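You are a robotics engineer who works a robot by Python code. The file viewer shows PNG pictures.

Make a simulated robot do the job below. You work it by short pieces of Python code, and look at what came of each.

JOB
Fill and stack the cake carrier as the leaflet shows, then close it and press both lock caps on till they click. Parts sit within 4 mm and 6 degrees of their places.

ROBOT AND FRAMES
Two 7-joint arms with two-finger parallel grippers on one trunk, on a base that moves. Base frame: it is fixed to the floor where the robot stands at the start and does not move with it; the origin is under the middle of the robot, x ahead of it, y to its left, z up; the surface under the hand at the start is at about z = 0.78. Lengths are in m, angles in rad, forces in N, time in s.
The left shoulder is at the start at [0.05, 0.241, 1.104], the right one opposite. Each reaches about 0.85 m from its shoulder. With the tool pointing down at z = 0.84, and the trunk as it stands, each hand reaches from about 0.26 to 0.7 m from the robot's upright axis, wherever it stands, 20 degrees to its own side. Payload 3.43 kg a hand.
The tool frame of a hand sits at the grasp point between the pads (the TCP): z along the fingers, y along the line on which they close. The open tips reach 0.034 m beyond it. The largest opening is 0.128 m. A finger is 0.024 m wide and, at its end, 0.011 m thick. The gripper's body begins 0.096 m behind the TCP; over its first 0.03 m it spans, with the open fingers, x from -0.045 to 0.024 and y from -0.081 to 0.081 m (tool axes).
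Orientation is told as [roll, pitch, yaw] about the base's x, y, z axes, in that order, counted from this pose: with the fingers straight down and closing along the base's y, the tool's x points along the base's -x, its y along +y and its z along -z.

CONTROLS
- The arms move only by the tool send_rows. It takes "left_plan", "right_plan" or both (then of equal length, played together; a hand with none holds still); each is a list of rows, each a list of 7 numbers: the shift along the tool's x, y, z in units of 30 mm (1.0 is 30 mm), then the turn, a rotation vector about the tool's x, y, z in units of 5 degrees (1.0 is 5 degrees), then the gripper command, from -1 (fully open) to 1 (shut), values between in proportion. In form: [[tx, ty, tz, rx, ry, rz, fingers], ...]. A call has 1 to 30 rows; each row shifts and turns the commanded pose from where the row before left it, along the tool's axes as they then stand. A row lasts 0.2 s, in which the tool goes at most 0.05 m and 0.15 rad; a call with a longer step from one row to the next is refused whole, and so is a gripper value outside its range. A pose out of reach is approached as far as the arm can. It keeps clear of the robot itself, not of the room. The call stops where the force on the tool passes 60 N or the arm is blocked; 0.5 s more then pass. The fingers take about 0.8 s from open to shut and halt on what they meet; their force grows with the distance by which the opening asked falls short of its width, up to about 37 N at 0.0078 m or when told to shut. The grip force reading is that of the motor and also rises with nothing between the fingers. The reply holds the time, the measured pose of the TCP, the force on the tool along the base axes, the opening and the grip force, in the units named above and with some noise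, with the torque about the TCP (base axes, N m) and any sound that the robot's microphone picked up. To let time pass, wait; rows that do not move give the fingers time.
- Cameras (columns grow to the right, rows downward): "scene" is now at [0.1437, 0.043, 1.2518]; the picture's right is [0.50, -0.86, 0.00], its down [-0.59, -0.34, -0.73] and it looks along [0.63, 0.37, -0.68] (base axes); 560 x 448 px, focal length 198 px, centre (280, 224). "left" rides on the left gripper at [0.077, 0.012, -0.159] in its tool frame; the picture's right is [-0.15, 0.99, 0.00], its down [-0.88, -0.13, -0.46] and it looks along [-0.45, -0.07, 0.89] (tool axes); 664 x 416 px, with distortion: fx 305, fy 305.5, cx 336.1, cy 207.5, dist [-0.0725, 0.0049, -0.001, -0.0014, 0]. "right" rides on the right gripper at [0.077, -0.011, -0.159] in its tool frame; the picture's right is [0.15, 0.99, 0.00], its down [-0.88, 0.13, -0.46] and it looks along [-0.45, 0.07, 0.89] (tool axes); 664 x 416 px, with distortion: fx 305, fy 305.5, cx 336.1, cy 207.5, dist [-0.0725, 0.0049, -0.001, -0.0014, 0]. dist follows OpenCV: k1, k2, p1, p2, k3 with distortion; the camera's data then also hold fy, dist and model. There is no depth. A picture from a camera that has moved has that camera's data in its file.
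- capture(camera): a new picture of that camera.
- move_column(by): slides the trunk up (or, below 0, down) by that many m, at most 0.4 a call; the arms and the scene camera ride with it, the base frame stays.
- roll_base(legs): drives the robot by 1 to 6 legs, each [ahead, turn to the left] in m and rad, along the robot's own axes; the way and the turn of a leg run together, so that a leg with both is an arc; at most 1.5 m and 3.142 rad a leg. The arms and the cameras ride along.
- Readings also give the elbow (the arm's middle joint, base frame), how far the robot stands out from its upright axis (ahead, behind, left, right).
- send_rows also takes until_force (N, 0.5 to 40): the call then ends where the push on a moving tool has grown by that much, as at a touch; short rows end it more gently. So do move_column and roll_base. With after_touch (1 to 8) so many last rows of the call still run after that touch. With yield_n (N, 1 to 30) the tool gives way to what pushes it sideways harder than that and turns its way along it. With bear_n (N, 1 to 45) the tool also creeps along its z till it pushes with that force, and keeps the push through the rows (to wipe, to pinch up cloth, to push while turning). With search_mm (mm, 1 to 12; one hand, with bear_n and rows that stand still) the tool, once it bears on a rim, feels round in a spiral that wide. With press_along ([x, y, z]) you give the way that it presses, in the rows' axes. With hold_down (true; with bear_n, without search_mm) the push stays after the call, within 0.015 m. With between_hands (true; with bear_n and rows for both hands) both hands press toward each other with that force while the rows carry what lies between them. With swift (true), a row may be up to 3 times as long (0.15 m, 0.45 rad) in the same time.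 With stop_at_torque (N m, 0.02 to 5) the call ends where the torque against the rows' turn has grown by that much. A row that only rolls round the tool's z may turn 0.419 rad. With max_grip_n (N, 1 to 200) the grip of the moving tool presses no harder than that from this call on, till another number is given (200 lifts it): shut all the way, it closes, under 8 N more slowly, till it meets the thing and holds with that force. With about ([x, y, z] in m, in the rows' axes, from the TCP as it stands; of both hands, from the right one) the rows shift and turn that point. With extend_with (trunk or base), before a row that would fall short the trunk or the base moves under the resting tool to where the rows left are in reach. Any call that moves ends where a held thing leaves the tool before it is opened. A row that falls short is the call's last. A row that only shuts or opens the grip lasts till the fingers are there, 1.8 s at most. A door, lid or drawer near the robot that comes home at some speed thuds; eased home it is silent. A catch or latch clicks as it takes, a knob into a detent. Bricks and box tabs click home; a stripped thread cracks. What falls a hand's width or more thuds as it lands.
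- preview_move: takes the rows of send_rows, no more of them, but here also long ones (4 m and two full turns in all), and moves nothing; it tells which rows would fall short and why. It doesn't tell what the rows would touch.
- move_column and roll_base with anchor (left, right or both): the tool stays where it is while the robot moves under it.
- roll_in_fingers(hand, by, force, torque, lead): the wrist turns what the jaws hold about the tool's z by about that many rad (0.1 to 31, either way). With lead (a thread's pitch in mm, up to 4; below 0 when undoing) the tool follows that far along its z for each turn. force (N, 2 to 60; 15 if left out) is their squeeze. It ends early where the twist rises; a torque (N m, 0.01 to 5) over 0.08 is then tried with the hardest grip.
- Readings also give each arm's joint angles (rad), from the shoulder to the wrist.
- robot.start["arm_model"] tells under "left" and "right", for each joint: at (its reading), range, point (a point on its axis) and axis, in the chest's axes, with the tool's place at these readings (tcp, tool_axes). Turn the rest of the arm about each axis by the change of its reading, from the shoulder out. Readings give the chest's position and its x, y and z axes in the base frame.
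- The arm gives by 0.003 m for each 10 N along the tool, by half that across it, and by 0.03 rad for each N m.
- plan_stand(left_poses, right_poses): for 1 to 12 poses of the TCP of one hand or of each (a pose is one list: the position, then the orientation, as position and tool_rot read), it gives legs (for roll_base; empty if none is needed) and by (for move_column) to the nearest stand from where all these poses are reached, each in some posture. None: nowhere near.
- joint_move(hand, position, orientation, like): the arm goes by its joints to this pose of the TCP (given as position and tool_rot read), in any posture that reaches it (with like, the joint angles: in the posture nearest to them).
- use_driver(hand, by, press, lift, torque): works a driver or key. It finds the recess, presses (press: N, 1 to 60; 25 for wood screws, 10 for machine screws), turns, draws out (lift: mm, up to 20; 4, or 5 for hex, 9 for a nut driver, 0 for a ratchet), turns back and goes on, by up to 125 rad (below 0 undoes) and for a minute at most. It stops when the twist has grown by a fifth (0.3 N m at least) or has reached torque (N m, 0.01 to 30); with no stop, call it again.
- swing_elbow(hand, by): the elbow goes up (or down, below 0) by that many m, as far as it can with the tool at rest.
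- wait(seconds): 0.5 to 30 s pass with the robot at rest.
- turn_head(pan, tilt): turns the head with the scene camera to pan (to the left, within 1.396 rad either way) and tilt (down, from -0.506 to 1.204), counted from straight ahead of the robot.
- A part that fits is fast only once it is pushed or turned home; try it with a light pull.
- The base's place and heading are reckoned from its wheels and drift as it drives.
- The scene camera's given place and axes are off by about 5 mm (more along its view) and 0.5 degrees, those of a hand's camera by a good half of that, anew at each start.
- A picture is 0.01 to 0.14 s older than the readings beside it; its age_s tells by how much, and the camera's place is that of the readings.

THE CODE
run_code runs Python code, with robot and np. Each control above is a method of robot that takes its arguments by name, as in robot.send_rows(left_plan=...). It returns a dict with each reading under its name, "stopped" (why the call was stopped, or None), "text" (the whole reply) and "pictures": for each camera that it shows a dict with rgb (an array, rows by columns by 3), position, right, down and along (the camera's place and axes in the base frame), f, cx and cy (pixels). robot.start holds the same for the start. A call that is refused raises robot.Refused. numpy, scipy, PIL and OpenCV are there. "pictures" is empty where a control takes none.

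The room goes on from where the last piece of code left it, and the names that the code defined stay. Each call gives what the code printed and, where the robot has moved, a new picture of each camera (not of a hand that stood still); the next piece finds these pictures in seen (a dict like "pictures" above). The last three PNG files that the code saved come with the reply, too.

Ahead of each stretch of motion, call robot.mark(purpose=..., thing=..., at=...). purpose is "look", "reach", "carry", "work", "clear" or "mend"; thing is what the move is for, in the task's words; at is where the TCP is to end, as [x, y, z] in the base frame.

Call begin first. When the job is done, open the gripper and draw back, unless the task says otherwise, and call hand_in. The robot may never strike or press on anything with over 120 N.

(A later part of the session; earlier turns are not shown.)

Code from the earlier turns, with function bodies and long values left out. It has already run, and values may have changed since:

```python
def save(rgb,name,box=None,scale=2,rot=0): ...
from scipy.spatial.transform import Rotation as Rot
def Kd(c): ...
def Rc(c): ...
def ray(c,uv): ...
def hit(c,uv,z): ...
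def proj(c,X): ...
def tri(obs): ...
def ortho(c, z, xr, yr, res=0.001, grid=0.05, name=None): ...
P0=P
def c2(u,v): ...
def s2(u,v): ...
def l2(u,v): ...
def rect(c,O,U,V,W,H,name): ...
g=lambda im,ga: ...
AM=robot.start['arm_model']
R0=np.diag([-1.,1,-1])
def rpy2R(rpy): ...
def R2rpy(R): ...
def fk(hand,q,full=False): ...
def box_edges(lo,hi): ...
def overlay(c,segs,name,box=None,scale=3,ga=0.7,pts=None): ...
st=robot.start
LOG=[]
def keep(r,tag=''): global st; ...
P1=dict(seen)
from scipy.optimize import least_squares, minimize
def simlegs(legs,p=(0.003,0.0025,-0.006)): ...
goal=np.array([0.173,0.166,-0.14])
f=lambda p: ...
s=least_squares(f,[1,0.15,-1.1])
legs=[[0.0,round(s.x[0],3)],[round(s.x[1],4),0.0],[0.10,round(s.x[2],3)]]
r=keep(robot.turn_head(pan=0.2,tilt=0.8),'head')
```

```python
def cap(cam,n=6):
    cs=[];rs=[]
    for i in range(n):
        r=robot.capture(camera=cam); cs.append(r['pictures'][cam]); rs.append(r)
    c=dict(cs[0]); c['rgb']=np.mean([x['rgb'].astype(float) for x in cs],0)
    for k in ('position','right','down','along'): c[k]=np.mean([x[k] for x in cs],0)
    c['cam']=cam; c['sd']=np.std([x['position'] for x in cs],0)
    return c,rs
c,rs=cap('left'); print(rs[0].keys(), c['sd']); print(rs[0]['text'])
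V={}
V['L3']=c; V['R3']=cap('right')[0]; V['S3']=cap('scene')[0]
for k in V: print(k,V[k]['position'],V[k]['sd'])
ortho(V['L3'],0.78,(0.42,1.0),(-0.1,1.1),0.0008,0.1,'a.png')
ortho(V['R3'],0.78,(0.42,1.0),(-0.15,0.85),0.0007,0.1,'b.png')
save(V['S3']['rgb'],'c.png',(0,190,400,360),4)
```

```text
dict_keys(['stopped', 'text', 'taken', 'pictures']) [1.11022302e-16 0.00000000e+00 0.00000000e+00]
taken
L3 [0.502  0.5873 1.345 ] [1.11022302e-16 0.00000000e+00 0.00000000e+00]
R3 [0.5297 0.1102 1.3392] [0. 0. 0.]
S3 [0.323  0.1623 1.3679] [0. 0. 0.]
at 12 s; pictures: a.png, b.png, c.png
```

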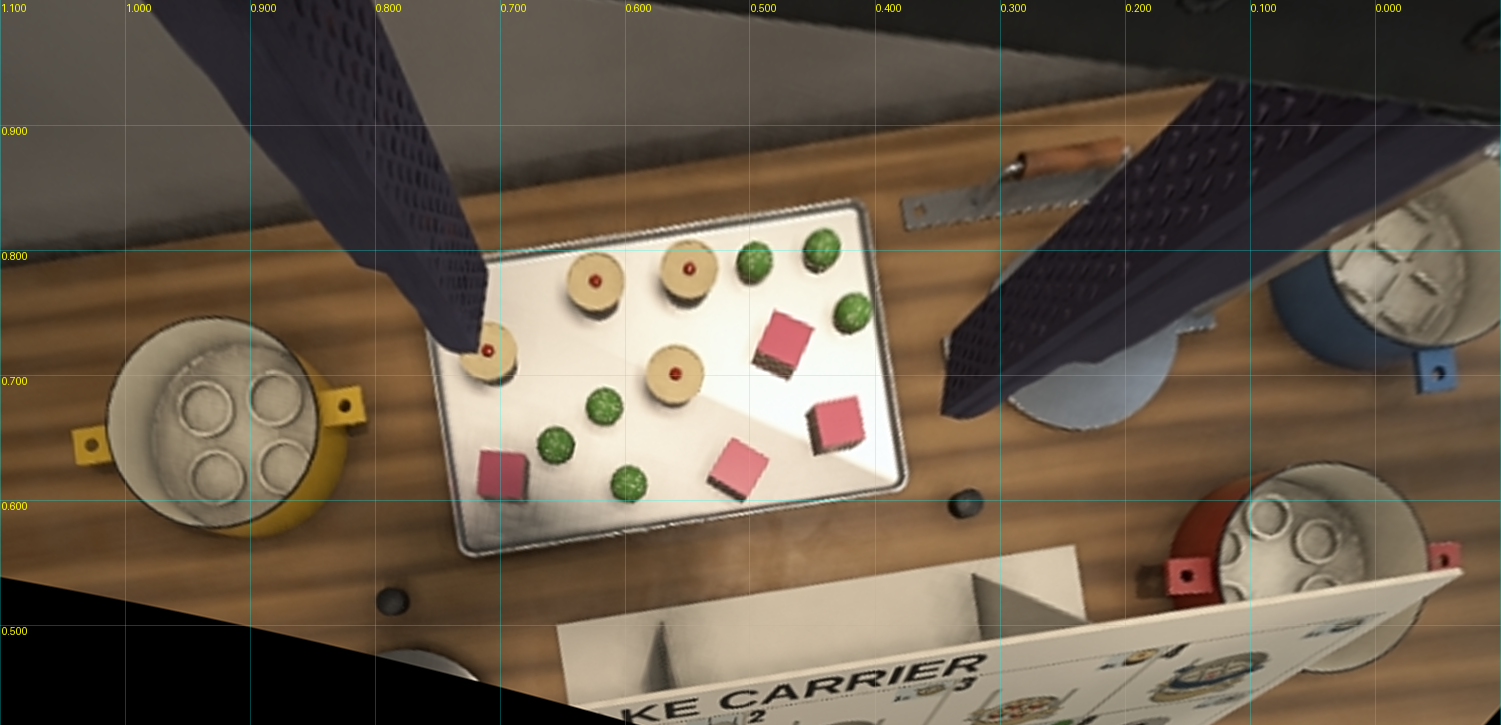

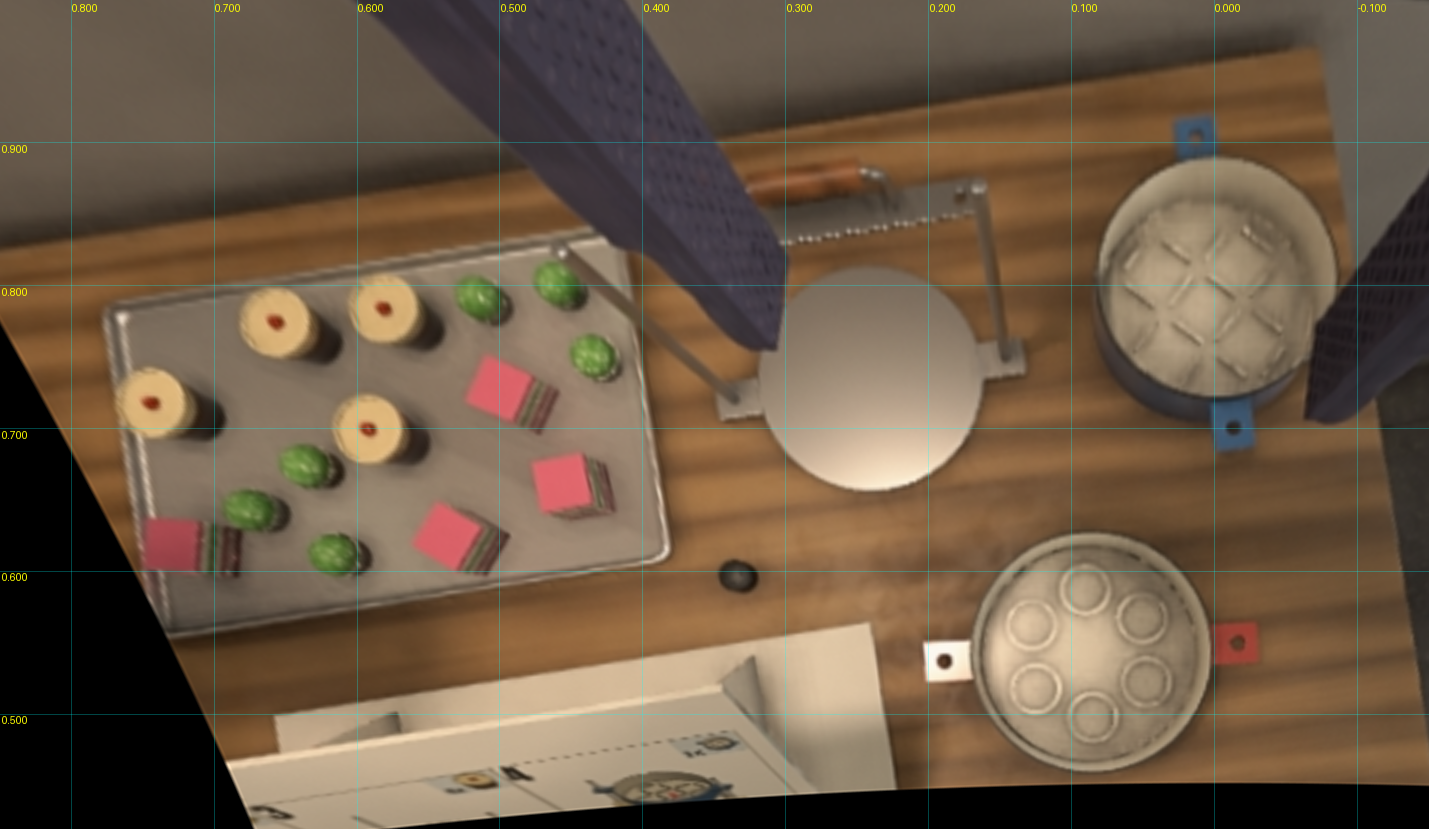

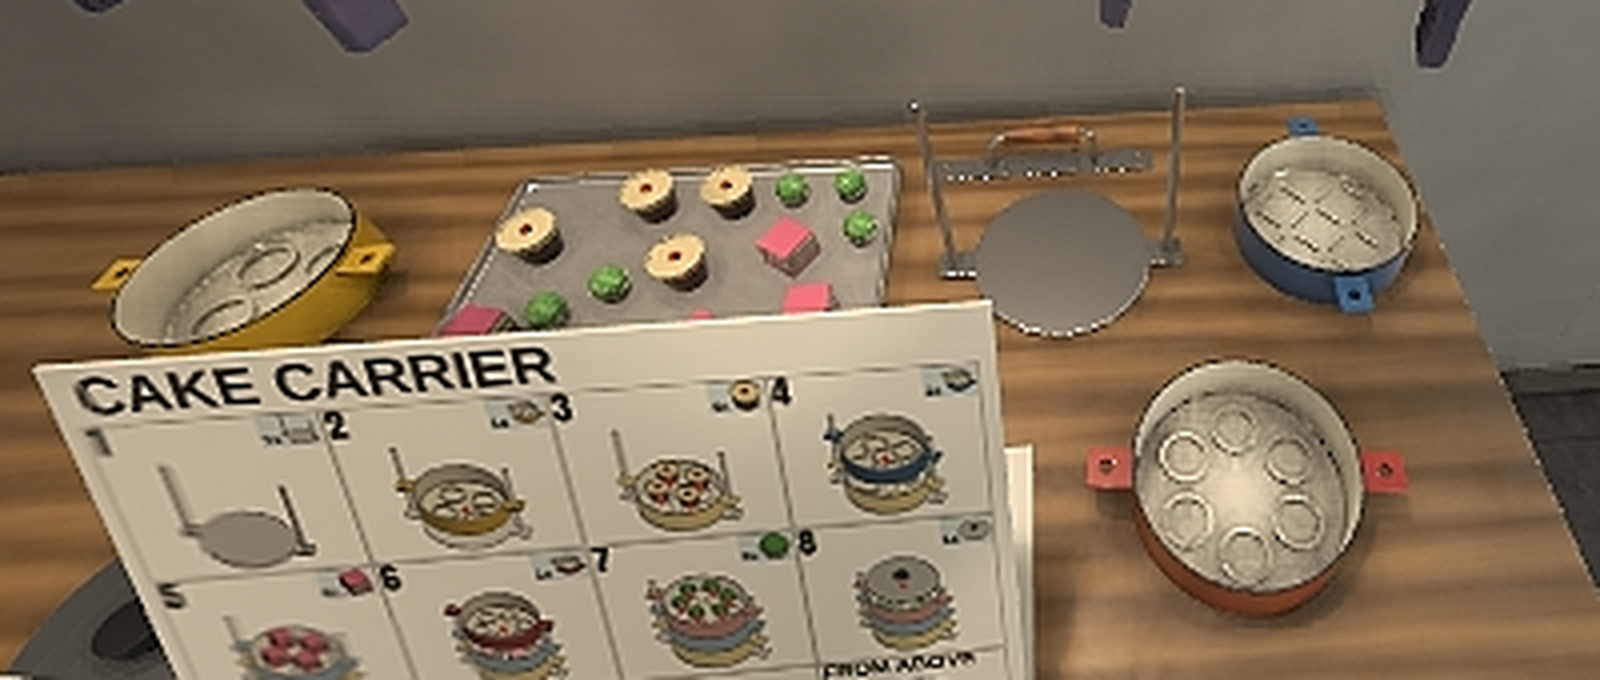

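```python
def o2(c,z,x1,y1,res): return lambda px,py: tuple(proj(c,[x1-(py)*res,y1-(px)*res,z])[0])
oL=o2(V['L3'],0.78,1.0,1.1,0.0008); oR=o2(V['R3'],0.78,1.0,0.85,0.0007)
oS=lambda px,py:(px/4-0.5,190+py/4-0.5)
OBS={}
def add(name,**kw):
    OBS.setdefault(name,{}).update(kw)
add('ch1',L3=oL(488,351),R3=oR(151,403),S3=oS(526,230))
add('ch2',L3=oL(595,281),R3=oR(276,322),S3=oS(646,188))
add('ch3',L3=oL(689,269),R3=oR(383,309),S3=oS(727,185))
add('ch4',L3=oL(675,374),R3=oR(368,429),S3=oS(676,256))
add('p1',L3=oL(503,473),R3=oR(174,545))
add('p2',L3=oL(740,466),R3=oR(446,537))
add('p3',L3=oL(838,421),R3=oR(561,483))
add('p4',L3=oL(786,339),R3=oR(499,388))
add('g1',L3=oL(556,445),R3=oR(250,510),S3=oS(546,309))
add('g2',L3=oL(604,406),R3=oR(305,465),S3=oS(609,282))
add('g3',L3=oL(629,483),R3=oR(333,553))
add('g4',L3=oL(754,261),R3=oR(479,298),S3=oS(792,188))
add('g5',L3=oL(821,249),R3=oR(558,283),S3=oS(850,183))
add('g6',L3=oL(853,312),R3=oR(594,356),S3=oS(860,227))
add('yeL',L3=oL(92,445),S3=oS(121,273))
add('yeR',L3=oL(345,406),S3=oS(369,259))
add('reL',L3=oL(1187,576),R3=oR(944,661),S3=oS(1108,466))
add('reR',L3=oL(1444,561),R3=oR(1238,643),S3=oS(1385,470))
add('blN',L3=oL(1438,373),R3=oR(1234,427),S3=oS(1354,295))
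add('blF',R3=oR(1196,135),S3=oS(1303,126))
add('rodL',R3=oR(561,251),S3=oS(914,104))
add('rodR',R3=oR(978,187),S3=oS(1180,90))
add('rodLb',R3=oR(738,400),S3=oS(953,264))
add('rodRb',R3=oR(1006,359),S3=oS(1168,253))
add('barL',L3=oL(919,211),S3=oS(948,170))
add('barR',R3=oR(960,196),S3=oS(1139,157))
add('cap1',L3=oL(965,504),R3=oR(738,576))
add('lfTR',L3=oL(1462,570),R3=oR(722,686),S3=oS(991,300))
add('lfb1',L3=oL(1075,546),R3=oR(869,624),S3=oS(1031,447))
add('lfb2',L3=oL(557,626),R3=oR(275,717))
th=np.radians(8.1); Ut=np.array([np.cos(th),np.sin(th),0]); Vt=np.array([-np.sin(th),np.cos(th),0])
X={}
for k,o in OBS.items():
    X[k],res=tri([(V[v],uv) for v,uv in o.items()]); print(k,X[k].round(4),'uv',round(X[k]@Ut,3),round(X[k]@Vt,3),res)
for a,b in [('yeL','yeR'),('reL','reR'),('blN','blF'),('rodL','rodR'),('rodLb','rodRb'),('barL','barR')]:
    d=X[a]-X[b]; print(a,np.linalg.norm(d[:2]).round(4),np.degrees(np.arctan2(d[1],d[0])).round(2))
print(LOG[-1][1]['text'])
```

```text
ch1 [0.7034 0.7012 0.8223] uv 0.795 0.595 [array([0.5, 0.1]), array([ 2.2, -0. ]), array([1.4, 0.4])]
ch2 [0.7566 0.6218 0.8213] uv 0.837 0.509 [array([0.4, 0.6]), array([2.4, 0.1]), array([1.3, 0.6])]
ch3 [0.7656 0.5517 0.821 ] uv 0.836 0.438 [array([0.2, 0.6]), array([1.9, 0.3]), array([0.9, 0.7])]
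ch4 [0.6876 0.5623 0.8199] uv 0.76 0.46 [array([0.3, 0.4]), array([2. , 0.1]), array([1.1, 0.5])]
p1 [0.6138 0.6909 0.8139] uv 0.705 0.598 [array([-0.1, -0.4]), array([-0.1,  0.4])]
p2 [0.6192 0.5126 0.8131] uv 0.685 0.42 [array([-0.1, -0.4]), array([-0. ,  0.4])]
p3 [0.6545 0.4382 0.8108] uv 0.71 0.342 [array([0. , 0.1]), array([ 0. , -0.1])]
p4 [0.7163 0.4779 0.8125] uv 0.776 0.372 [array([0.1, 0.3]), array([ 0. , -0.3])]
g1 [0.6376 0.6524 0.8071] uv 0.723 0.556 [array([0.3, 0.1]), array([2.1, 0.2]), array([1.2, 0.5])]
g2 [0.6675 0.616  0.8062] uv 0.748 0.516 [array([0.4, 0.1]), array([1.9, 0. ]), array([1.2, 0.3])]
g3 [0.6093 0.5964 0.8025] uv 0.687 0.505 [array([0. , 0.1]), array([ 0. , -0.1])]
g4 [0.7799 0.501  0.805 ] uv 0.843 0.386 [array([0.3, 0.6]), array([2. , 0.1]), array([1. , 0.6])]
g5 [0.7904 0.4492 0.8038] uv 0.846 0.333 [array([0.3, 0.9]), array([2.2, 0.1]), array([1.1, 0.7])]
g6 [0.7415 0.4248 0.8033] uv 0.794 0.316 [array([0.3, 0.6]), array([2., 0.]), array([1.1, 0.5])]
yeL [0.6258 0.9767 0.8451] uv 0.757 0.879 [array([ 0.6, -1.3]), array([ 0.8, -0.5])]
yeR [0.6563 0.7997 0.8387] uv 0.762 0.699 [array([ 0.1, -0.6]), array([ 0.3, -0.2])]
reL [0.5371 0.1855 0.8258] uv 0.558 0.108 [array([0.1, 0.5]), array([1.7, 0.3]), array([0.9, 0.6])]
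reR [ 0.5483 -0.0025  0.8269] uv 0.542 -0.08 [array([0.1, 0.6]), array([2.2, 0.1]), array([1.3, 0.5])]
blN [6.87e-01 2.00e-04 8.26e-01] uv 0.68 -0.097 [array([-0. ,  0.8]), array([2.2, 0.1]), array([1.1, 0.5])]
blF [0.8691 0.0263 0.8352] uv 0.864 -0.096 [array([2. , 0.3]), array([1.1, 0.2])]
rodL [0.7218 0.3382 0.9782] uv 0.762 0.233 [array([2.3, 1.3]), array([1. , 0.8])]
rodR [0.7477 0.1488 0.9822] uv 0.761 0.042 [array([2.4, 0.9]), array([1.1, 0.5])]
rodLb [0.7209 0.3378 0.7833] uv 0.761 0.233 [array([2.7, 1.1]), array([1.4, 0.8])]
rodRb [0.748  0.1491 0.7844] uv 0.762 0.042 [array([1.8, 0.5]), array([1. , 0.3])]
barL [0.8242 0.3697 0.7937] uv 0.868 0.25 [array([-0. ,  0.4]), array([-0.1,  0.2])]
barR [0.8596 0.1813 0.7881] uv 0.877 0.058 [array([2. , 0.7]), array([1. , 0.4])]
cap1 [0.5959 0.3309 0.7863] uv 0.637 0.244 [array([0. , 0.1]), array([ 0. , -0.1])]
lfTR [0.5248 0.2371 1.0437] uv 0.553 0.161 [array([0.2, 0.3]), array([3.3, 0.6]), array([1.4, 0.7])]
lfb1 [0.563  0.2441 0.7863] uv 0.592 0.162 [array([0.2, 0.2]), array([2.2, 0.2]), array([1.3, 0.4])]
lfb2 [0.4988 0.6539 0.7837] uv 0.586 0.577 [array([-0.1, -0.3]), array([-0.1,  0.3])]
yeL 0.1796 99.78
reL 0.1883 93.42
blN 0.1839 -171.84
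rodL 0.1911 97.79
rodLb 0.1907 98.17
barL 0.1917 100.65
time: 12.3
left_position: [0.5744, 0.5675, 1.1857]
left_tool_rot: [0.0, 0.0, -0.129]
left_wrist_force: [-0.2, 0.5, 0.5]
left_moment: [-0.01, 0.0, 0.0]
left_grip_width: 0.128
left_gripper_force: 0.1
left_joint angles: [0.024, 1.993, 0.281, 1.775, 2.056, -1.761, 0.305]
left_elbow: [0.3037, 0.6736, 1.3529]
right_position: [0.608, 0.1126, 1.1797]
right_tool_rot: [0.0, 0.001, -0.128]
right_wrist_force: [-0.3, -0.1, -0.8]
right_moment: [0.02, 0.02, -0.02]
right_grip_width: 0.1281
right_gripper_force: 0.0
right_joint angles: [1.859, 0.136, -1.332, 1.361, -1.337, 1.894, -1.843]
right_elbow: [0.4813, -0.1396, 1.3184]
trunk travel left (down, up): [-0.395, 0.006]
robot x, y, heading: [0.1705, 0.166, -0.127]
stands out: [0.486, 0.28, 0.589, 0.329]
chest position: [0.1714, 0.1648, 1.2242]
chest axes: [[0.9918, -0.1278, 0.0], [0.1278, 0.9918, 0.0], [0.0, 0.0, 1.0]]
head pan, tilt: [0.202, 0.798]
at 12 s; pictures: none, as the robot has not moved
```

```python
from scipy.ndimage import map_coordinates, gaussian_filter, gaussian_filter1d
from scipy.spatial.transform import Slerp
rad=np.radians; deg=np.degrees
def T(u,v,z): return u*Ut+v*Vt+np.array([0,0,z])
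def uvz(p): p=np.array(p); return np.array([p@Ut,p@Vt,p[2]])
def Ry(psi,tilt=0,roll=0):
    # psi: base yaw (deg); tilt: fingers point along look direction (deg); roll about look direction
    return (Rot.from_euler('z',psi,degrees=True)*Rot.from_euler('y',-tilt,degrees=True)*Rot.from_euler('x',roll,degrees=True)).as_matrix()@R0
def gcmd(w): return float(np.clip(1-2*w/0.128,-1,1))
def pose(h): return np.array(st[h+'_position']),rpy2R(st[h+'_tool_rot'])
GR={'left':-1.0,'right':-1.0}
def dense(p0,R0_,wps,blend=0.04):
    # wps: list of (p,R); polyline with rounded corners
    ps=[np.array(p0)]+[np.array(w[0],float) for w in wps]; Rs=[R0_]+[w[1] for w in wps]
    n=len(ps); tt=np.arange(n); sl=Slerp(tt,Rot.from_matrix(np.array(Rs)))
    def at(t):
        i=min(int(t),n-2); return ps[i]+(ps[i+1]-ps[i])*(t-i)
    L=[max(np.linalg.norm(ps[i+1]-ps[i]),1e-6) for i in range(n-1)]
    bl=blend if hasattr(blend,'__len__') else [blend]*n
    P=[];TT=[];t0=0
    for i in range(1,n):
        if i<n-1:
            b=min(bl[i-1],0.5*L[i-1] if i>1 else 0.95*L[i-1],0.5*L[i] if i<n-2 else 0.95*L[i])
            ta=i-b/L[i-1]; tb=i+b/L[i]
        else: ta=tb=i
        for t in np.linspace(t0,ta,60,endpoint=False): P.append(at(t));TT.append(t)
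        if i<n-1:
            A,B,C=at(ta),ps[i],at(tb)
            for s in np.linspace(0,1,40,endpoint=False):
                P.append((1-s)**2*A+2*s*(1-s)*B+s*s*C); TT.append((1-s)**2*ta+2*s*(1-s)*i+s*s*tb)
        t0=tb
    P.append(ps[-1]);TT.append(n-1)
    return np.array(P),sl(np.clip(TT,0,n-1)),np.array(TT)
def sample(P,Rr_,TT,vmax=0.042,wmax=0.13,acc=0.016,n=None,vend=0.0,v0=0.0):
    ds=np.maximum(np.linalg.norm(np.diff(P,axis=0),axis=1),(Rr_[:-1].inv()*Rr_[1:]).magnitude()*vmax/wmax)+1e-9
    s=np.r_[0,np.cumsum(ds)]; ss=np.linspace(0,s[-1],2000)
    v=np.minimum(vmax,np.minimum(np.sqrt(v0**2+2*acc*(ss+1e-5)),np.sqrt(vend**2+2*acc*(s[-1]-ss+1e-5))))
    t=np.r_[0,np.cumsum(np.diff(ss)/(0.5*(v[1:]+v[:-1])))]
    n=n or max(1,int(np.ceil(t[-1])))
    sk=np.interp(np.linspace(0,t[-1],n+1)[1:],t,ss)
    Pk=np.stack([np.interp(sk,s,P[:,j]) for j in range(3)],1)
    Rk=Slerp(s,Rr_)(np.clip(sk,0,s[-1])).as_matrix()
    return Pk,Rk,np.interp(sk,s,TT)
def torows(p,R,Pk,Rk,gs):
    rows=[]
    for q,Q,gg in zip(Pk,Rk,gs):
        rows.append([float(x) for x in np.r_[R.T@(q-p)/0.03,Rot.from_matrix(R.T@Q).as_rotvec()/rad(5),gg]]); p,R=q,Q
    return rows
def plan(h,wps,grip=None,gspan=(0,1),blend=0.04,n=None,**kw):
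    p,R=pose(h); D=dense(p,R,wps,blend); Pk,Rk,tk=sample(*D,n=n,**kw)
    g0=GR[h]; g1=g0 if grip is None else grip
    a=np.clip((tk-gspan[0])/(gspan[1]-gspan[0]),0,1)
    gs=g0+(g1-g0)*a
    return dict(h=h,rows=torows(p,R,Pk,Rk,gs),P=Pk,R=Rk,g=g1,gs=gs)
def show(r,hs=('left','right')):
    s='t=%.1f stopped=%s'%(r['time'],r['stopped'])
    for h in hs:
        s+='\n %s p=%s uvz=%s rpy=%s F=%s M=%s w=%.4f gf=%.1f elbow uvz=%s q=%s'%(h,r[h+'_position'],uvz(r[h+'_position']).round(4),deg(r[h+'_tool_rot']).round(2),r[h+'_wrist_force'],r[h+'_moment'],r[h+'_grip_width'],r[h+'_gripper_force'],uvz(r[h+'_elbow']).round(3),r[h+'_joint angles'])
    s+='\n chest z %.4f'%r['chest position'][2]
    known=set(robot.start.keys())|{'pictures','text','stopped'}
    for k in r:
        if k not in known: s+='\n %s: %s'%(k,r[k])
    print(s)
def run(*pl,tag='',quiet=False,**kw):
    n=max(len(p['rows']) for p in pl); a={}
    for p in pl: a[p['h']+'_plan']=p['rows']+[[0,0,0,0,0,0,p['rows'][-1][6]]]*(n-len(p['rows']))
    r=keep(robot.send_rows(**a,**kw),tag)
    for p in pl: GR[p['h']]=p['g']
    if not quiet: show(r,[p['h'] for p in pl])
    return r
def prev(*pl):
    n=max(len(p['rows']) for p in pl); a={}
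    for p in pl: a[p['h']+'_plan']=p['rows']+[[0,0,0,0,0,0,p['rows'][-1][6]]]*(n-len(p['rows']))
    t=robot.preview_move(**a)['text']; print(n,'rows:',t); return t
def chest(): return np.array(st['chest position']),np.array(st['chest axes']).T
def ik(h,p,R,q0,bias=None,it=60):
    cp,cR=chest(); p=cR.T@(p-cp); R=cR.T@R; q=np.array(q0,float); lim=np.array(AM[h]['range'])
    for i in range(it):
        t,Rt,pts,axs=fk(h,q,True)
        e=np.r_[p-t,Rot.from_matrix(R@Rt.T).as_rotvec()*0.3]
        if np.linalg.norm(e)<1e-5: break
        J=np.vstack([np.cross(axs,t-pts).T,axs.T*0.3])
        dq=J.T@np.linalg.solve(J@J.T+1e-4*np.eye(6),e)
        q=np.clip(q+dq*min(1,0.3/np.abs(dq).max()),lim[:,0],lim[:,1])
    return q,np.linalg.norm(e)
def links(h,q):
    cp,cR=chest(); t,Rt,pts,_=fk(h,q,True); return pts@cR.T+cp
LF=(T(0.553,0.158,1.044),T(0.553,0.582,1.044))
def segd(a,b,c,d):
    A=np.linspace(a,b,30); B=np.linspace(c,d,60); return np.min(np.linalg.norm(A[:,None]-B[None],axis=2))
def simulate(pl,q0=None,verbose=True):
    h=pl['h']; q=np.array(st[h+'_joint angles']) if q0 is None else q0; m=9;me=0
    for p,R in zip(pl['P'],pl['R']):
        q,e=ik(h,p,R,q); k=links(h,q); d=min(segd(k[1],k[3],*LF),segd(k[3],k[5],*LF)); m=min(m,d); me=max(me,e)
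    if verbose: print(h,'sim q',q.round(2),'elbow',uvz(k[3]).round(3),'min axis-leaflet %.3f'%m,'err %.4f'%me)
    return q
def circ(c,r,n=72,R=np.eye(3)):
    a=np.linspace(0,2*np.pi,n,endpoint=False); return np.array(c)+np.c_[r*np.cos(a),r*np.sin(a),0*a]@R.T
# rim overlay
zz=0.838
ortho(V['L3'],zz,(0.52,0.76),(0.76,1.02),0.0003,0.02,'a.png')
ortho(V['R3'],zz,(0.44,0.66),(-0.04,0.22),0.0003,0.02,'b.png')
ortho(V['L3'],zz,(0.44,0.66),(-0.04,0.22),0.0003,0.02,'c.png')
```

```text
at 12 s; pictures: a.png, b.png, c.png
```

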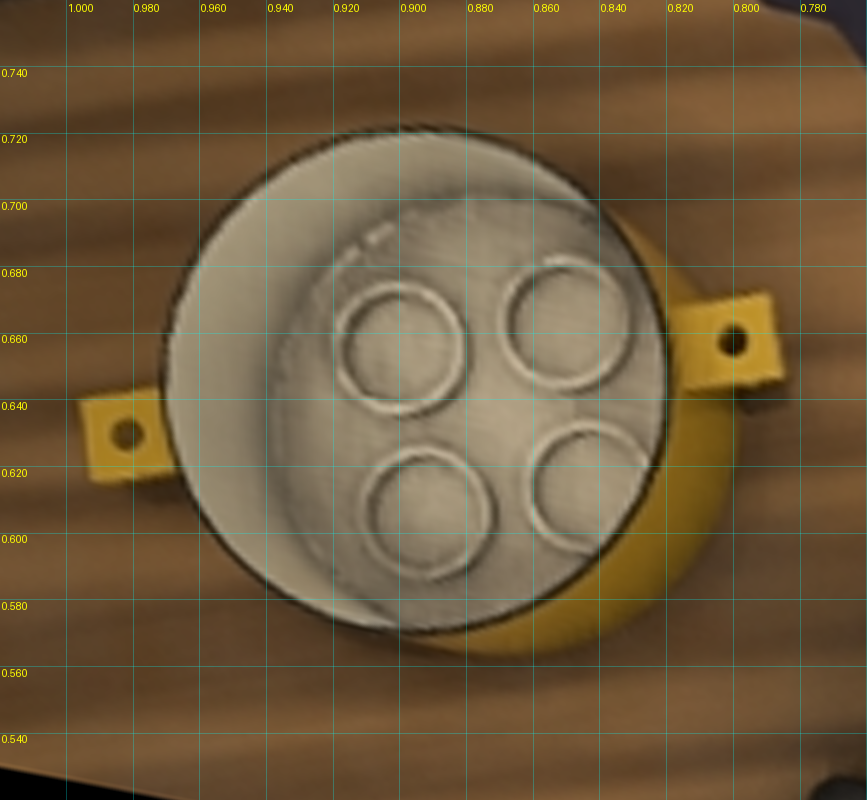

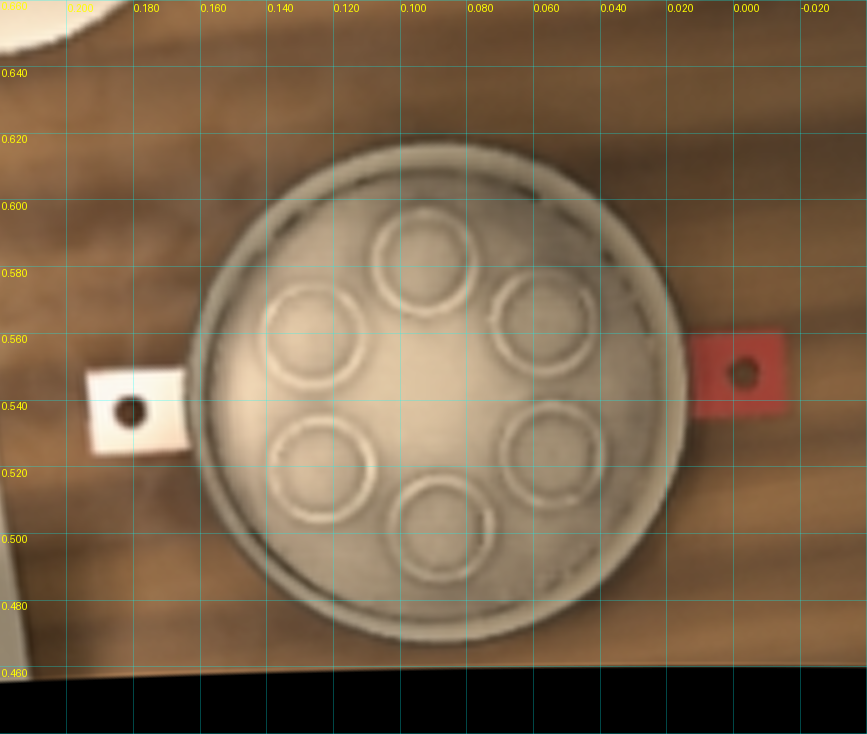

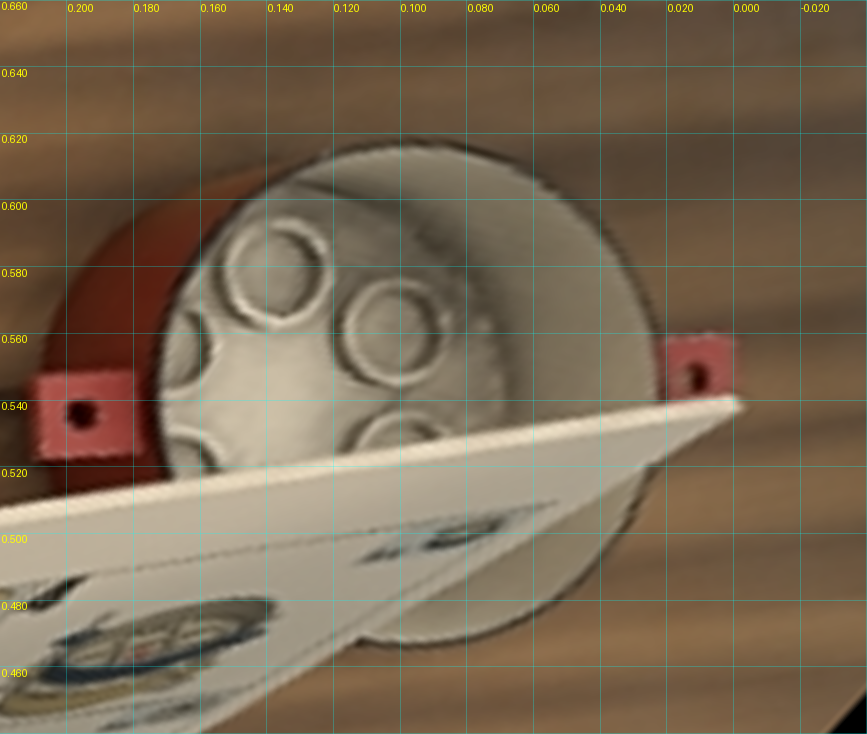

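```python
yc=np.array([0.648,0.900,0.83]); al=rad(228.8)
yg=yc+0.0765*np.array([np.cos(al),np.sin(al),0]); print(yg,uvz(yg))
hov=yg.copy(); hov[2]=0.93
pL=plan('left',[([0.60,0.78,1.10],Ry(-30)),(hov,Ry(-41.2))],grip=gcmd(0.044),gspan=(0,1.6),blend=0.1)
n=len(pL['rows'])
pR=plan('right',[(T(0.72,-0.10,1.06),Ry(78,20))],grip=gcmd(0.07))
n=max(n,len(pR['rows']))
pL=plan('left',[([0.60,0.78,1.10],Ry(-30)),(hov,Ry(-41.2))],grip=gcmd(0.044),gspan=(0,1.6),blend=0.1,n=n)
pR=plan('right',[(T(0.72,-0.10,1.06),Ry(78,20))],grip=gcmd(0.07),n=n)
prev(pL,pR); simulate(pL); simulate(pR)
def mount(h,c):
    p,R=pose(h); return R.T@(c['position']-p), R.T@Rc(c)
MT={'left':mount('left',V['L3']),'right':mount('right',V['R3'])}
print(MT)
def camat(h,p,R):
    t,M=MT[h]; c=dict(V['L3']); c['position']=p+R@t; Q=R@M; c['right'],c['down'],c['along']=Q.T; return c
e=np.array([np.cos(rad(98.8)),np.sin(rad(98.8)),0])*0.0945
for z in (0.93,0.838): print(z,proj(camat('left',np.r_[yg[:2],z],Ry(-41.2)),[yc+e-[0,0,.006],yc-e-[0,0,.006]]))
print(proj(camat('right',T(0.72,-0.10,1.06),Ry(78,20)),[X['rodR'],X['rodL'],X['rodRb'],X['rodLb'],X['blN'],X['blF']]))
```

```text
[0.59761026 0.84244026 0.83      ] [0.71034916 0.74983177 0.83      ]
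15 rows: right hand would fall short: row 10, 11, 12, 13, 14 (row 10: joint 7 at its end (1 is at the shoulder); short by 0.016 m and 0.122 rad; another posture of the arm reaches the last pose; with extend_with the robot looks for a place from which the rows are in reach)
left sim q [-0.84  1.79  0.27  0.9   2.07 -1.23 -1.23] elbow [0.45  0.631 1.258] min axis-leaflet 0.201 err 0.0000
right sim q [ 1.45  0.42 -1.16  1.22 -1.57  1.61 -3.  ] elbow [ 0.427 -0.29   1.198] min axis-leaflet 0.390 err 0.2538
{'left': (array([ 0.07434555,  0.01032176, -0.1593    ]), array([[-1.44718646e-01, -8.80187877e-01, -4.51908169e-01],
       [ 9.89438181e-01, -1.28840952e-01, -6.57113899e-02],
       [-4.00000000e-04, -4.56700000e-01,  8.89700000e-01]])), 'right': (array([ 0.07751254, -0.01237542, -0.15942257]), array([[ 0.14686825, -0.88005731, -0.45152144],
       [ 0.98914439,  0.12996143,  0.06858455],
       [-0.00165313, -0.45678029,  0.88954892]]))}
0.93 [[495.98212475  34.08806828]
 [362.83939044 214.89721054]]
0.838 [[576.86072986  27.01469142]
 [372.63946876 275.57463262]]
[[330.61937599 243.96123573]
 [357.04449028 313.08087924]
 [338.14561144 140.77372902]
 [357.84861962 219.52047613]
 [382.30205401  49.06100813]
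 [229.30624272  83.47867038]]
at 12 s; pictures: scene
```

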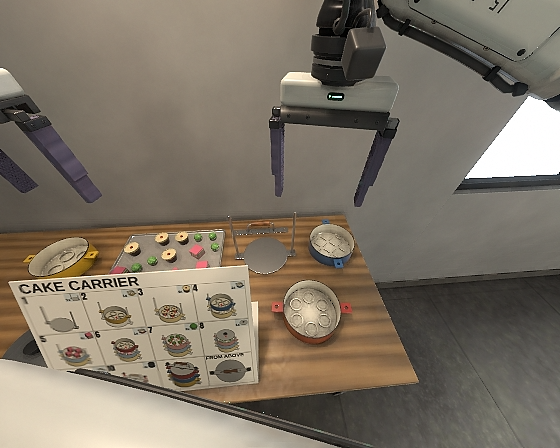

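```python
RW=(T(0.755,-0.135,1.04),Ry(-12,0,20))
print(RW[1][:,2])
print(proj(camat('right',*RW),[X['rodR'],X['rodL'],X['rodRb'],X['rodLb'],X['blN'],X['blF'],RW[0]+RW[1]@[0,0.022,0.034],RW[0]+RW[1]@[0.012,0.037,-0.096]]))
pL=plan('left',[([0.60,0.78,1.10],Ry(-30)),(hov,Ry(-41.2))],grip=gcmd(0.044),gspan=(0,1.6),blend=0.1)
pR=plan('right',[RW],grip=gcmd(0.044),n=len(pL['rows']))
t=prev(pL,pR); simulate(pL); simulate(pR)
if 'short' not in t or 'no row' in t:
    robot.mark(purpose='reach',thing='yellow tier',at=[float(x) for x in np.r_[yg[:2],0.836]])
    r=run(pL,pR,tag='hoverY')
```

```text
[ 0.07110999  0.33454618 -0.93969262]
[[500.23869717 111.74925221]
 [629.30817055  69.88800647]
 [391.73551087  80.76524421]
 [497.32629316  52.91781601]
 [288.7911247   39.97838703]
 [326.02260927 189.71087354]
 [368.50557795 184.68558354]
 [465.84500749 324.1779732 ]]
13 rows: every row is in reach
left sim q [-0.84  1.79  0.27  0.9   2.07 -1.23 -1.23] elbow [0.45  0.631 1.258] min axis-leaflet 0.201 err 0.0000
right sim q [ 1.53  0.37 -1.32  0.95 -1.46  1.52 -2.49] elbow [ 0.437 -0.276  1.216] min axis-leaflet 0.395 err 0.0000
t=15.8 stopped=None
 left p=[0.5985, 0.8415, 0.9297] uvz=[0.7111 0.7488 0.9297] rpy=[ -0.29  -0.06 -40.97] F=[0.7, 0.7, -1.2] M=[0.01, 0.01, 0.03] w=0.0440 gf=0.1 elbow uvz=[0.451 0.629 1.259] q=[-0.866, 1.801, 0.283, 0.888, 2.089, -1.23, -1.232]
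 right p=[0.7685, -0.0287, 1.04] uvz=[ 0.7568 -0.1367  1.04  ] rpy=[ 20.    -0.23 -11.97] F=[0.9, 0.2, 0.3] M=[0.0, -0.01, 0.0] w=0.0479 gf=0.2 elbow uvz=[ 0.434 -0.275  1.228] q=[1.585, 0.375, -1.44, 0.932, -1.363, 1.475, -2.503]
 chest z 1.2234
 left joints allow a turn about the tool's z of: [1.745, -4.363]
 right joints allow a turn about the tool's z of: [5.585, -0.524]
at 16 s; pictures: scene, right, left
```

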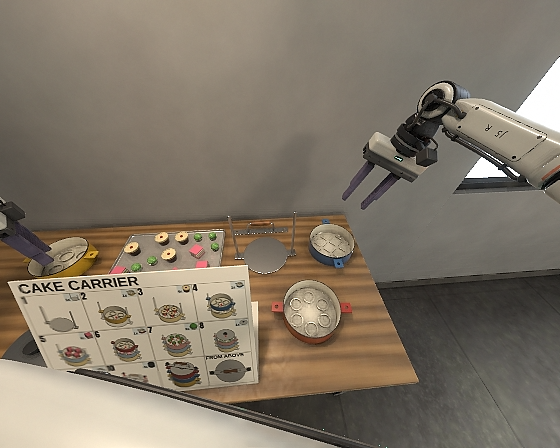

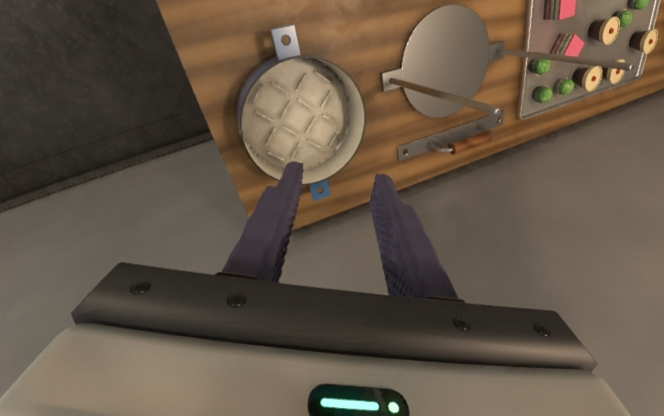

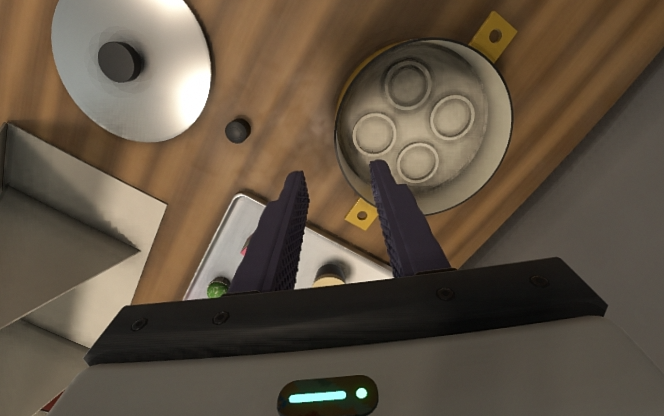

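```python
def snap(name,cam,n=6):
    c=cap(cam,n)[0]
    if cam!='scene': c['tcp'],c['R']=pose(cam); c['w']=st[cam+'_grip_width']
    V[name]=c; return c
snap('L4','left');snap('R4','right');snap('S4','scene')
def mnt(c,p,rpy):
    R=rpy2R(rpy); return (R.T@(c['position']-np.array(p))).round(4), Rot.from_matrix(R.T@Rc(c)).as_rotvec(degrees=True).round(2)
for h,ks in (('left',('L3','L4')),('right',('R3','R4'))):
    print(h,mnt(P0[h],robot.start[h+'_position'],robot.start[h+'_tool_rot']))
    r=LOG[0][1]; print(h,mnt(P1[h],r[h+'_position'],r[h+'_tool_rot']))
    r=LOG[2][1]; print(h,mnt(V[ks[0]],r[h+'_position'],r[h+'_tool_rot']))
    r=LOG[4][1]; print(h,mnt(V[ks[1]],r[h+'_position'],r[h+'_tool_rot']), seen[h]['position'],V[ks[1]]['position'])
ortho(V['L4'],0.826,(0.52,0.76),(0.76,1.02),0.00025,0.02,'a.png')
save(g(V['R4']['rgb'],0.8),'b.png',(370,0,664,170),5)
save(g(V['L4']['rgb'],0.6),'c.png',(200,130,480,310),5)
```

```text
left (array([ 0.0765,  0.0102, -0.1591]), array([-20.06, -23.41,  96.47]))
left (array([ 0.0762,  0.0107, -0.1585]), array([-19.91, -23.3 ,  96.44]))
left (array([ 0.0746,  0.0104, -0.1594]), array([-20.16, -23.32,  96.38]))
left (array([ 0.0755,  0.0127, -0.1588]), array([-19.94, -23.21,  96.5 ])) [0.5502 0.9013 1.0884] [0.5502 0.9013 1.0884]
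right (array([ 0.0777, -0.0132, -0.1581]), array([-22.48, -19.19,  79.89]))
right (array([ 0.0779, -0.0107, -0.1597]), array([-22.45, -19.25,  79.91]))
right (array([ 0.0778, -0.0125, -0.1596]), array([-22.46, -19.24,  79.93]))
right (array([ 0.0779, -0.0113, -0.1599]), array([-22.29, -19.28,  79.98])) [ 0.6782 -0.0763  1.1861] [ 0.6782 -0.0763  1.1861]
at 16 s; pictures: a.png, b.png, c.png
```

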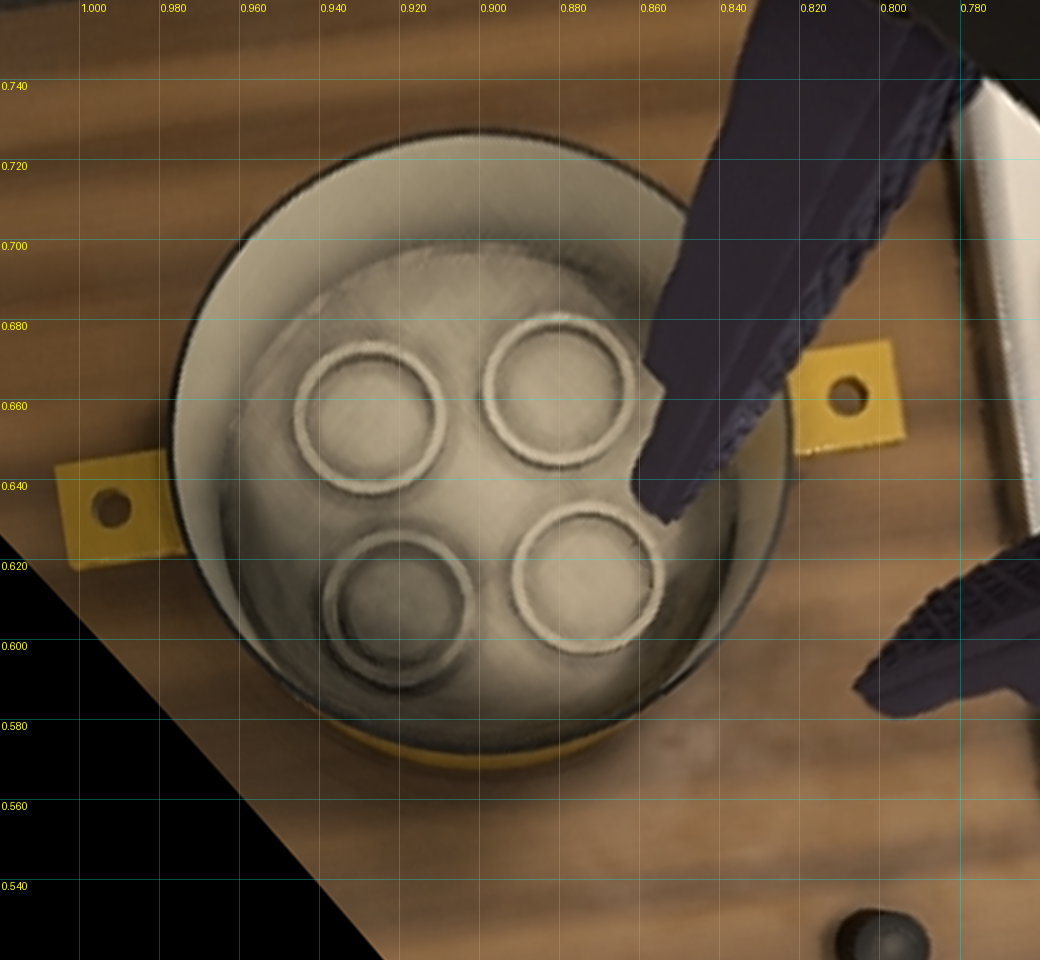

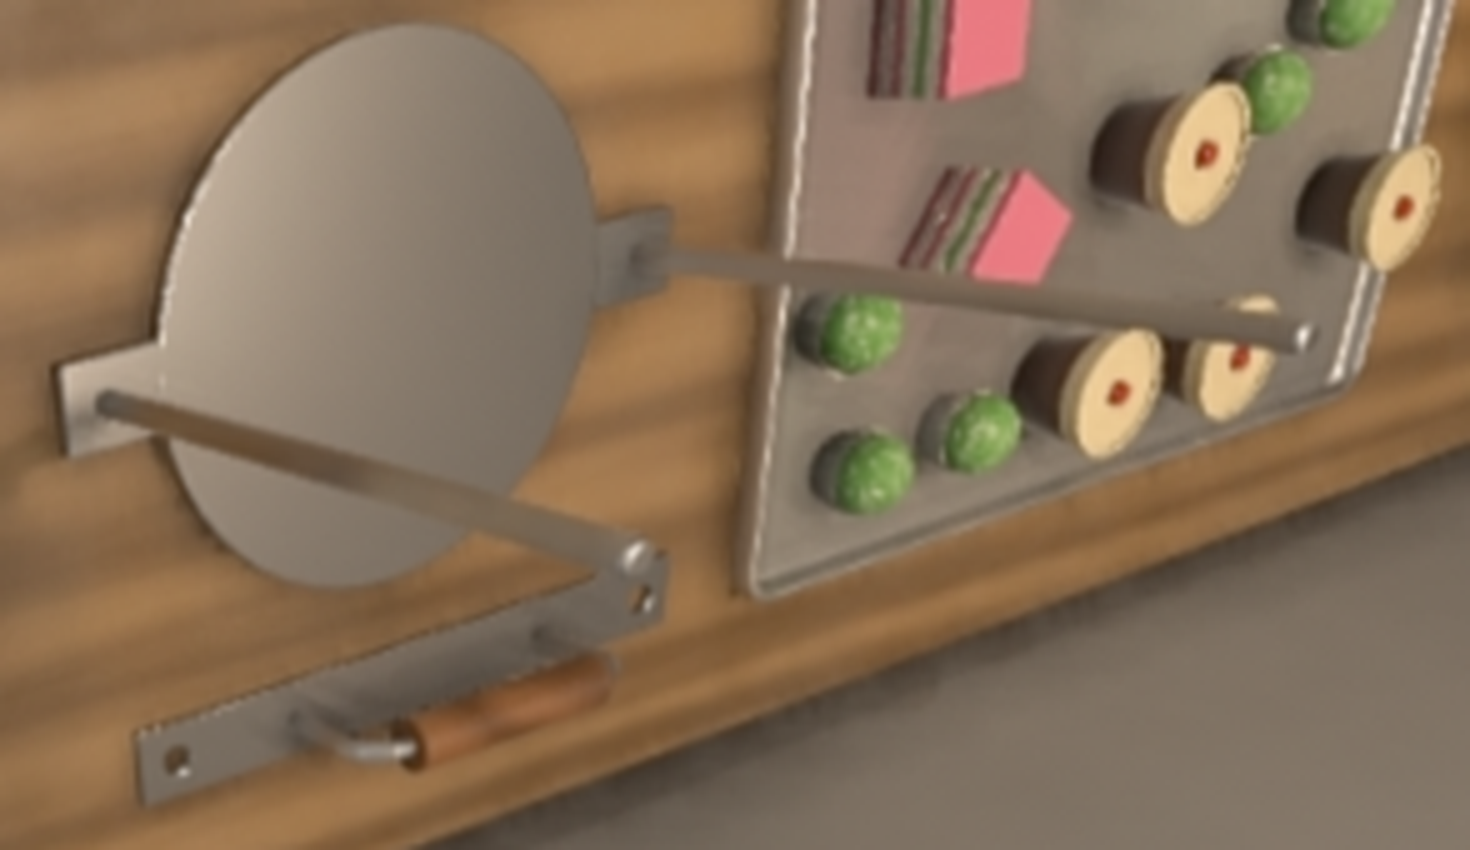

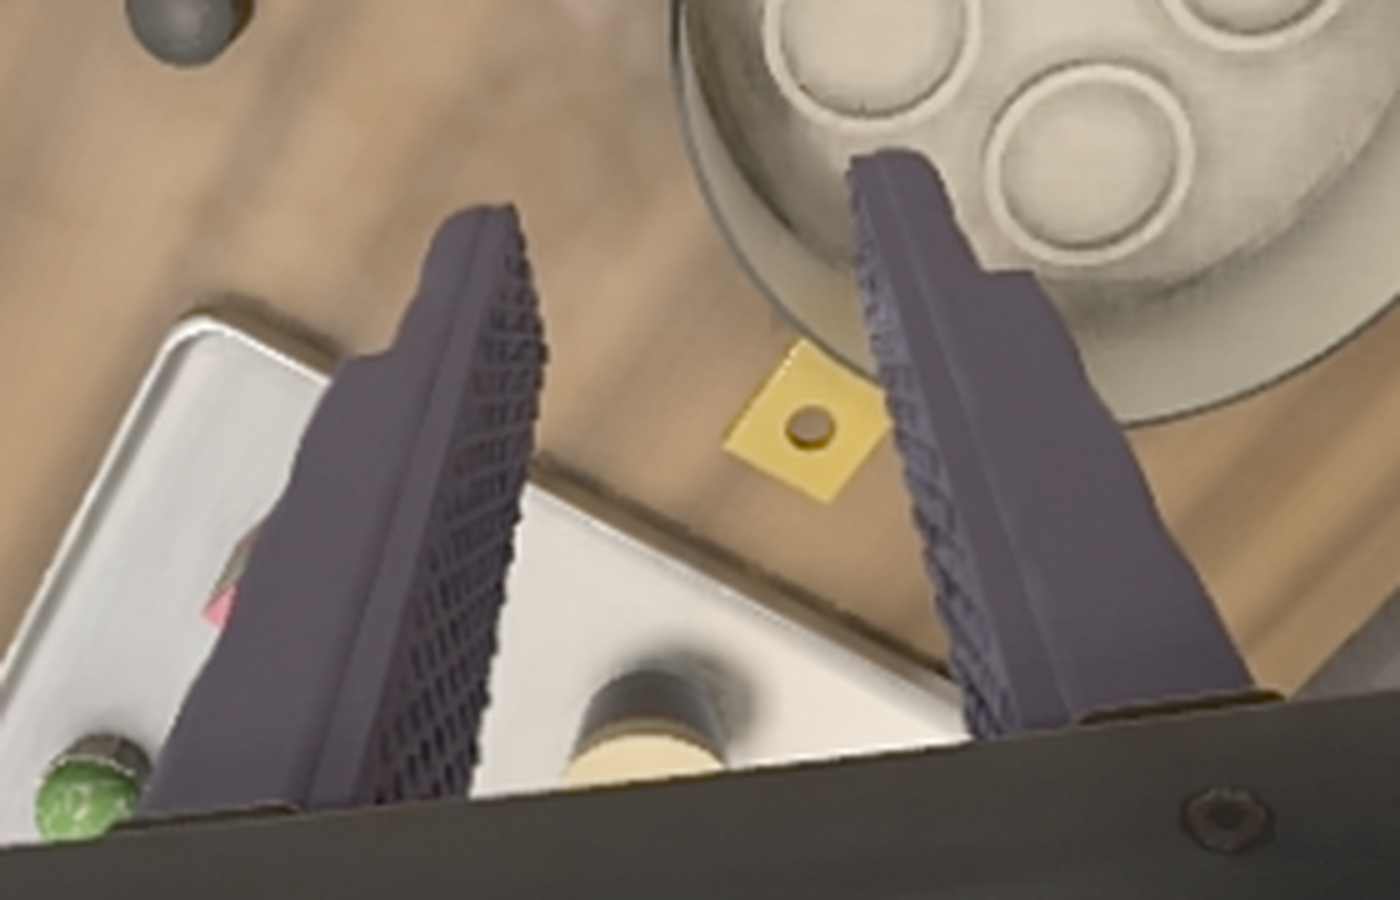

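```python
NOM={}
for h,sg in (('left',1),('right',-1)):
    NOM[h]=(np.array([0.0765,0.0112*sg,-0.1592]),MT[h][1].copy())
    U_,_,W_=np.linalg.svd(NOM[h][1]); NOM[h]=(NOM[h][0],U_@W_)
def toolcam(h,img,MM=None):
    t,M=(MM or NOM)[h]; c=dict(img); c['position']=t; c['right'],c['down'],c['along']=M.T; return c
def fing(w):
    s=[]
    for sg in (1,-1):
        y0,y1=sorted([sg*w/2,sg*(w/2+0.011)])
        s+=[(a,b,(0,255,255)) for a,b in box_edges((-0.012,y0,-0.096),(0.012,y1,0.034))]
    s+=[(np.array([0.024,-0.081,-0.096]),np.array([0.024,0.081,-0.096]),(255,0,0))]
    return s
overlay(toolcam('left',V['L4']),fing(0.044),'a.png',(200,130,480,310),5,0.6)
overlay(toolcam('right',V['R4']),fing(0.044),'b.png',(200,130,480,310),5,0.6)
overlay(toolcam('left',V['L3']),fing(0.128),'c.png',(100,130,600,330),3,0.6)
```

```text
at 16 s; pictures: a.png, b.png, c.png
```

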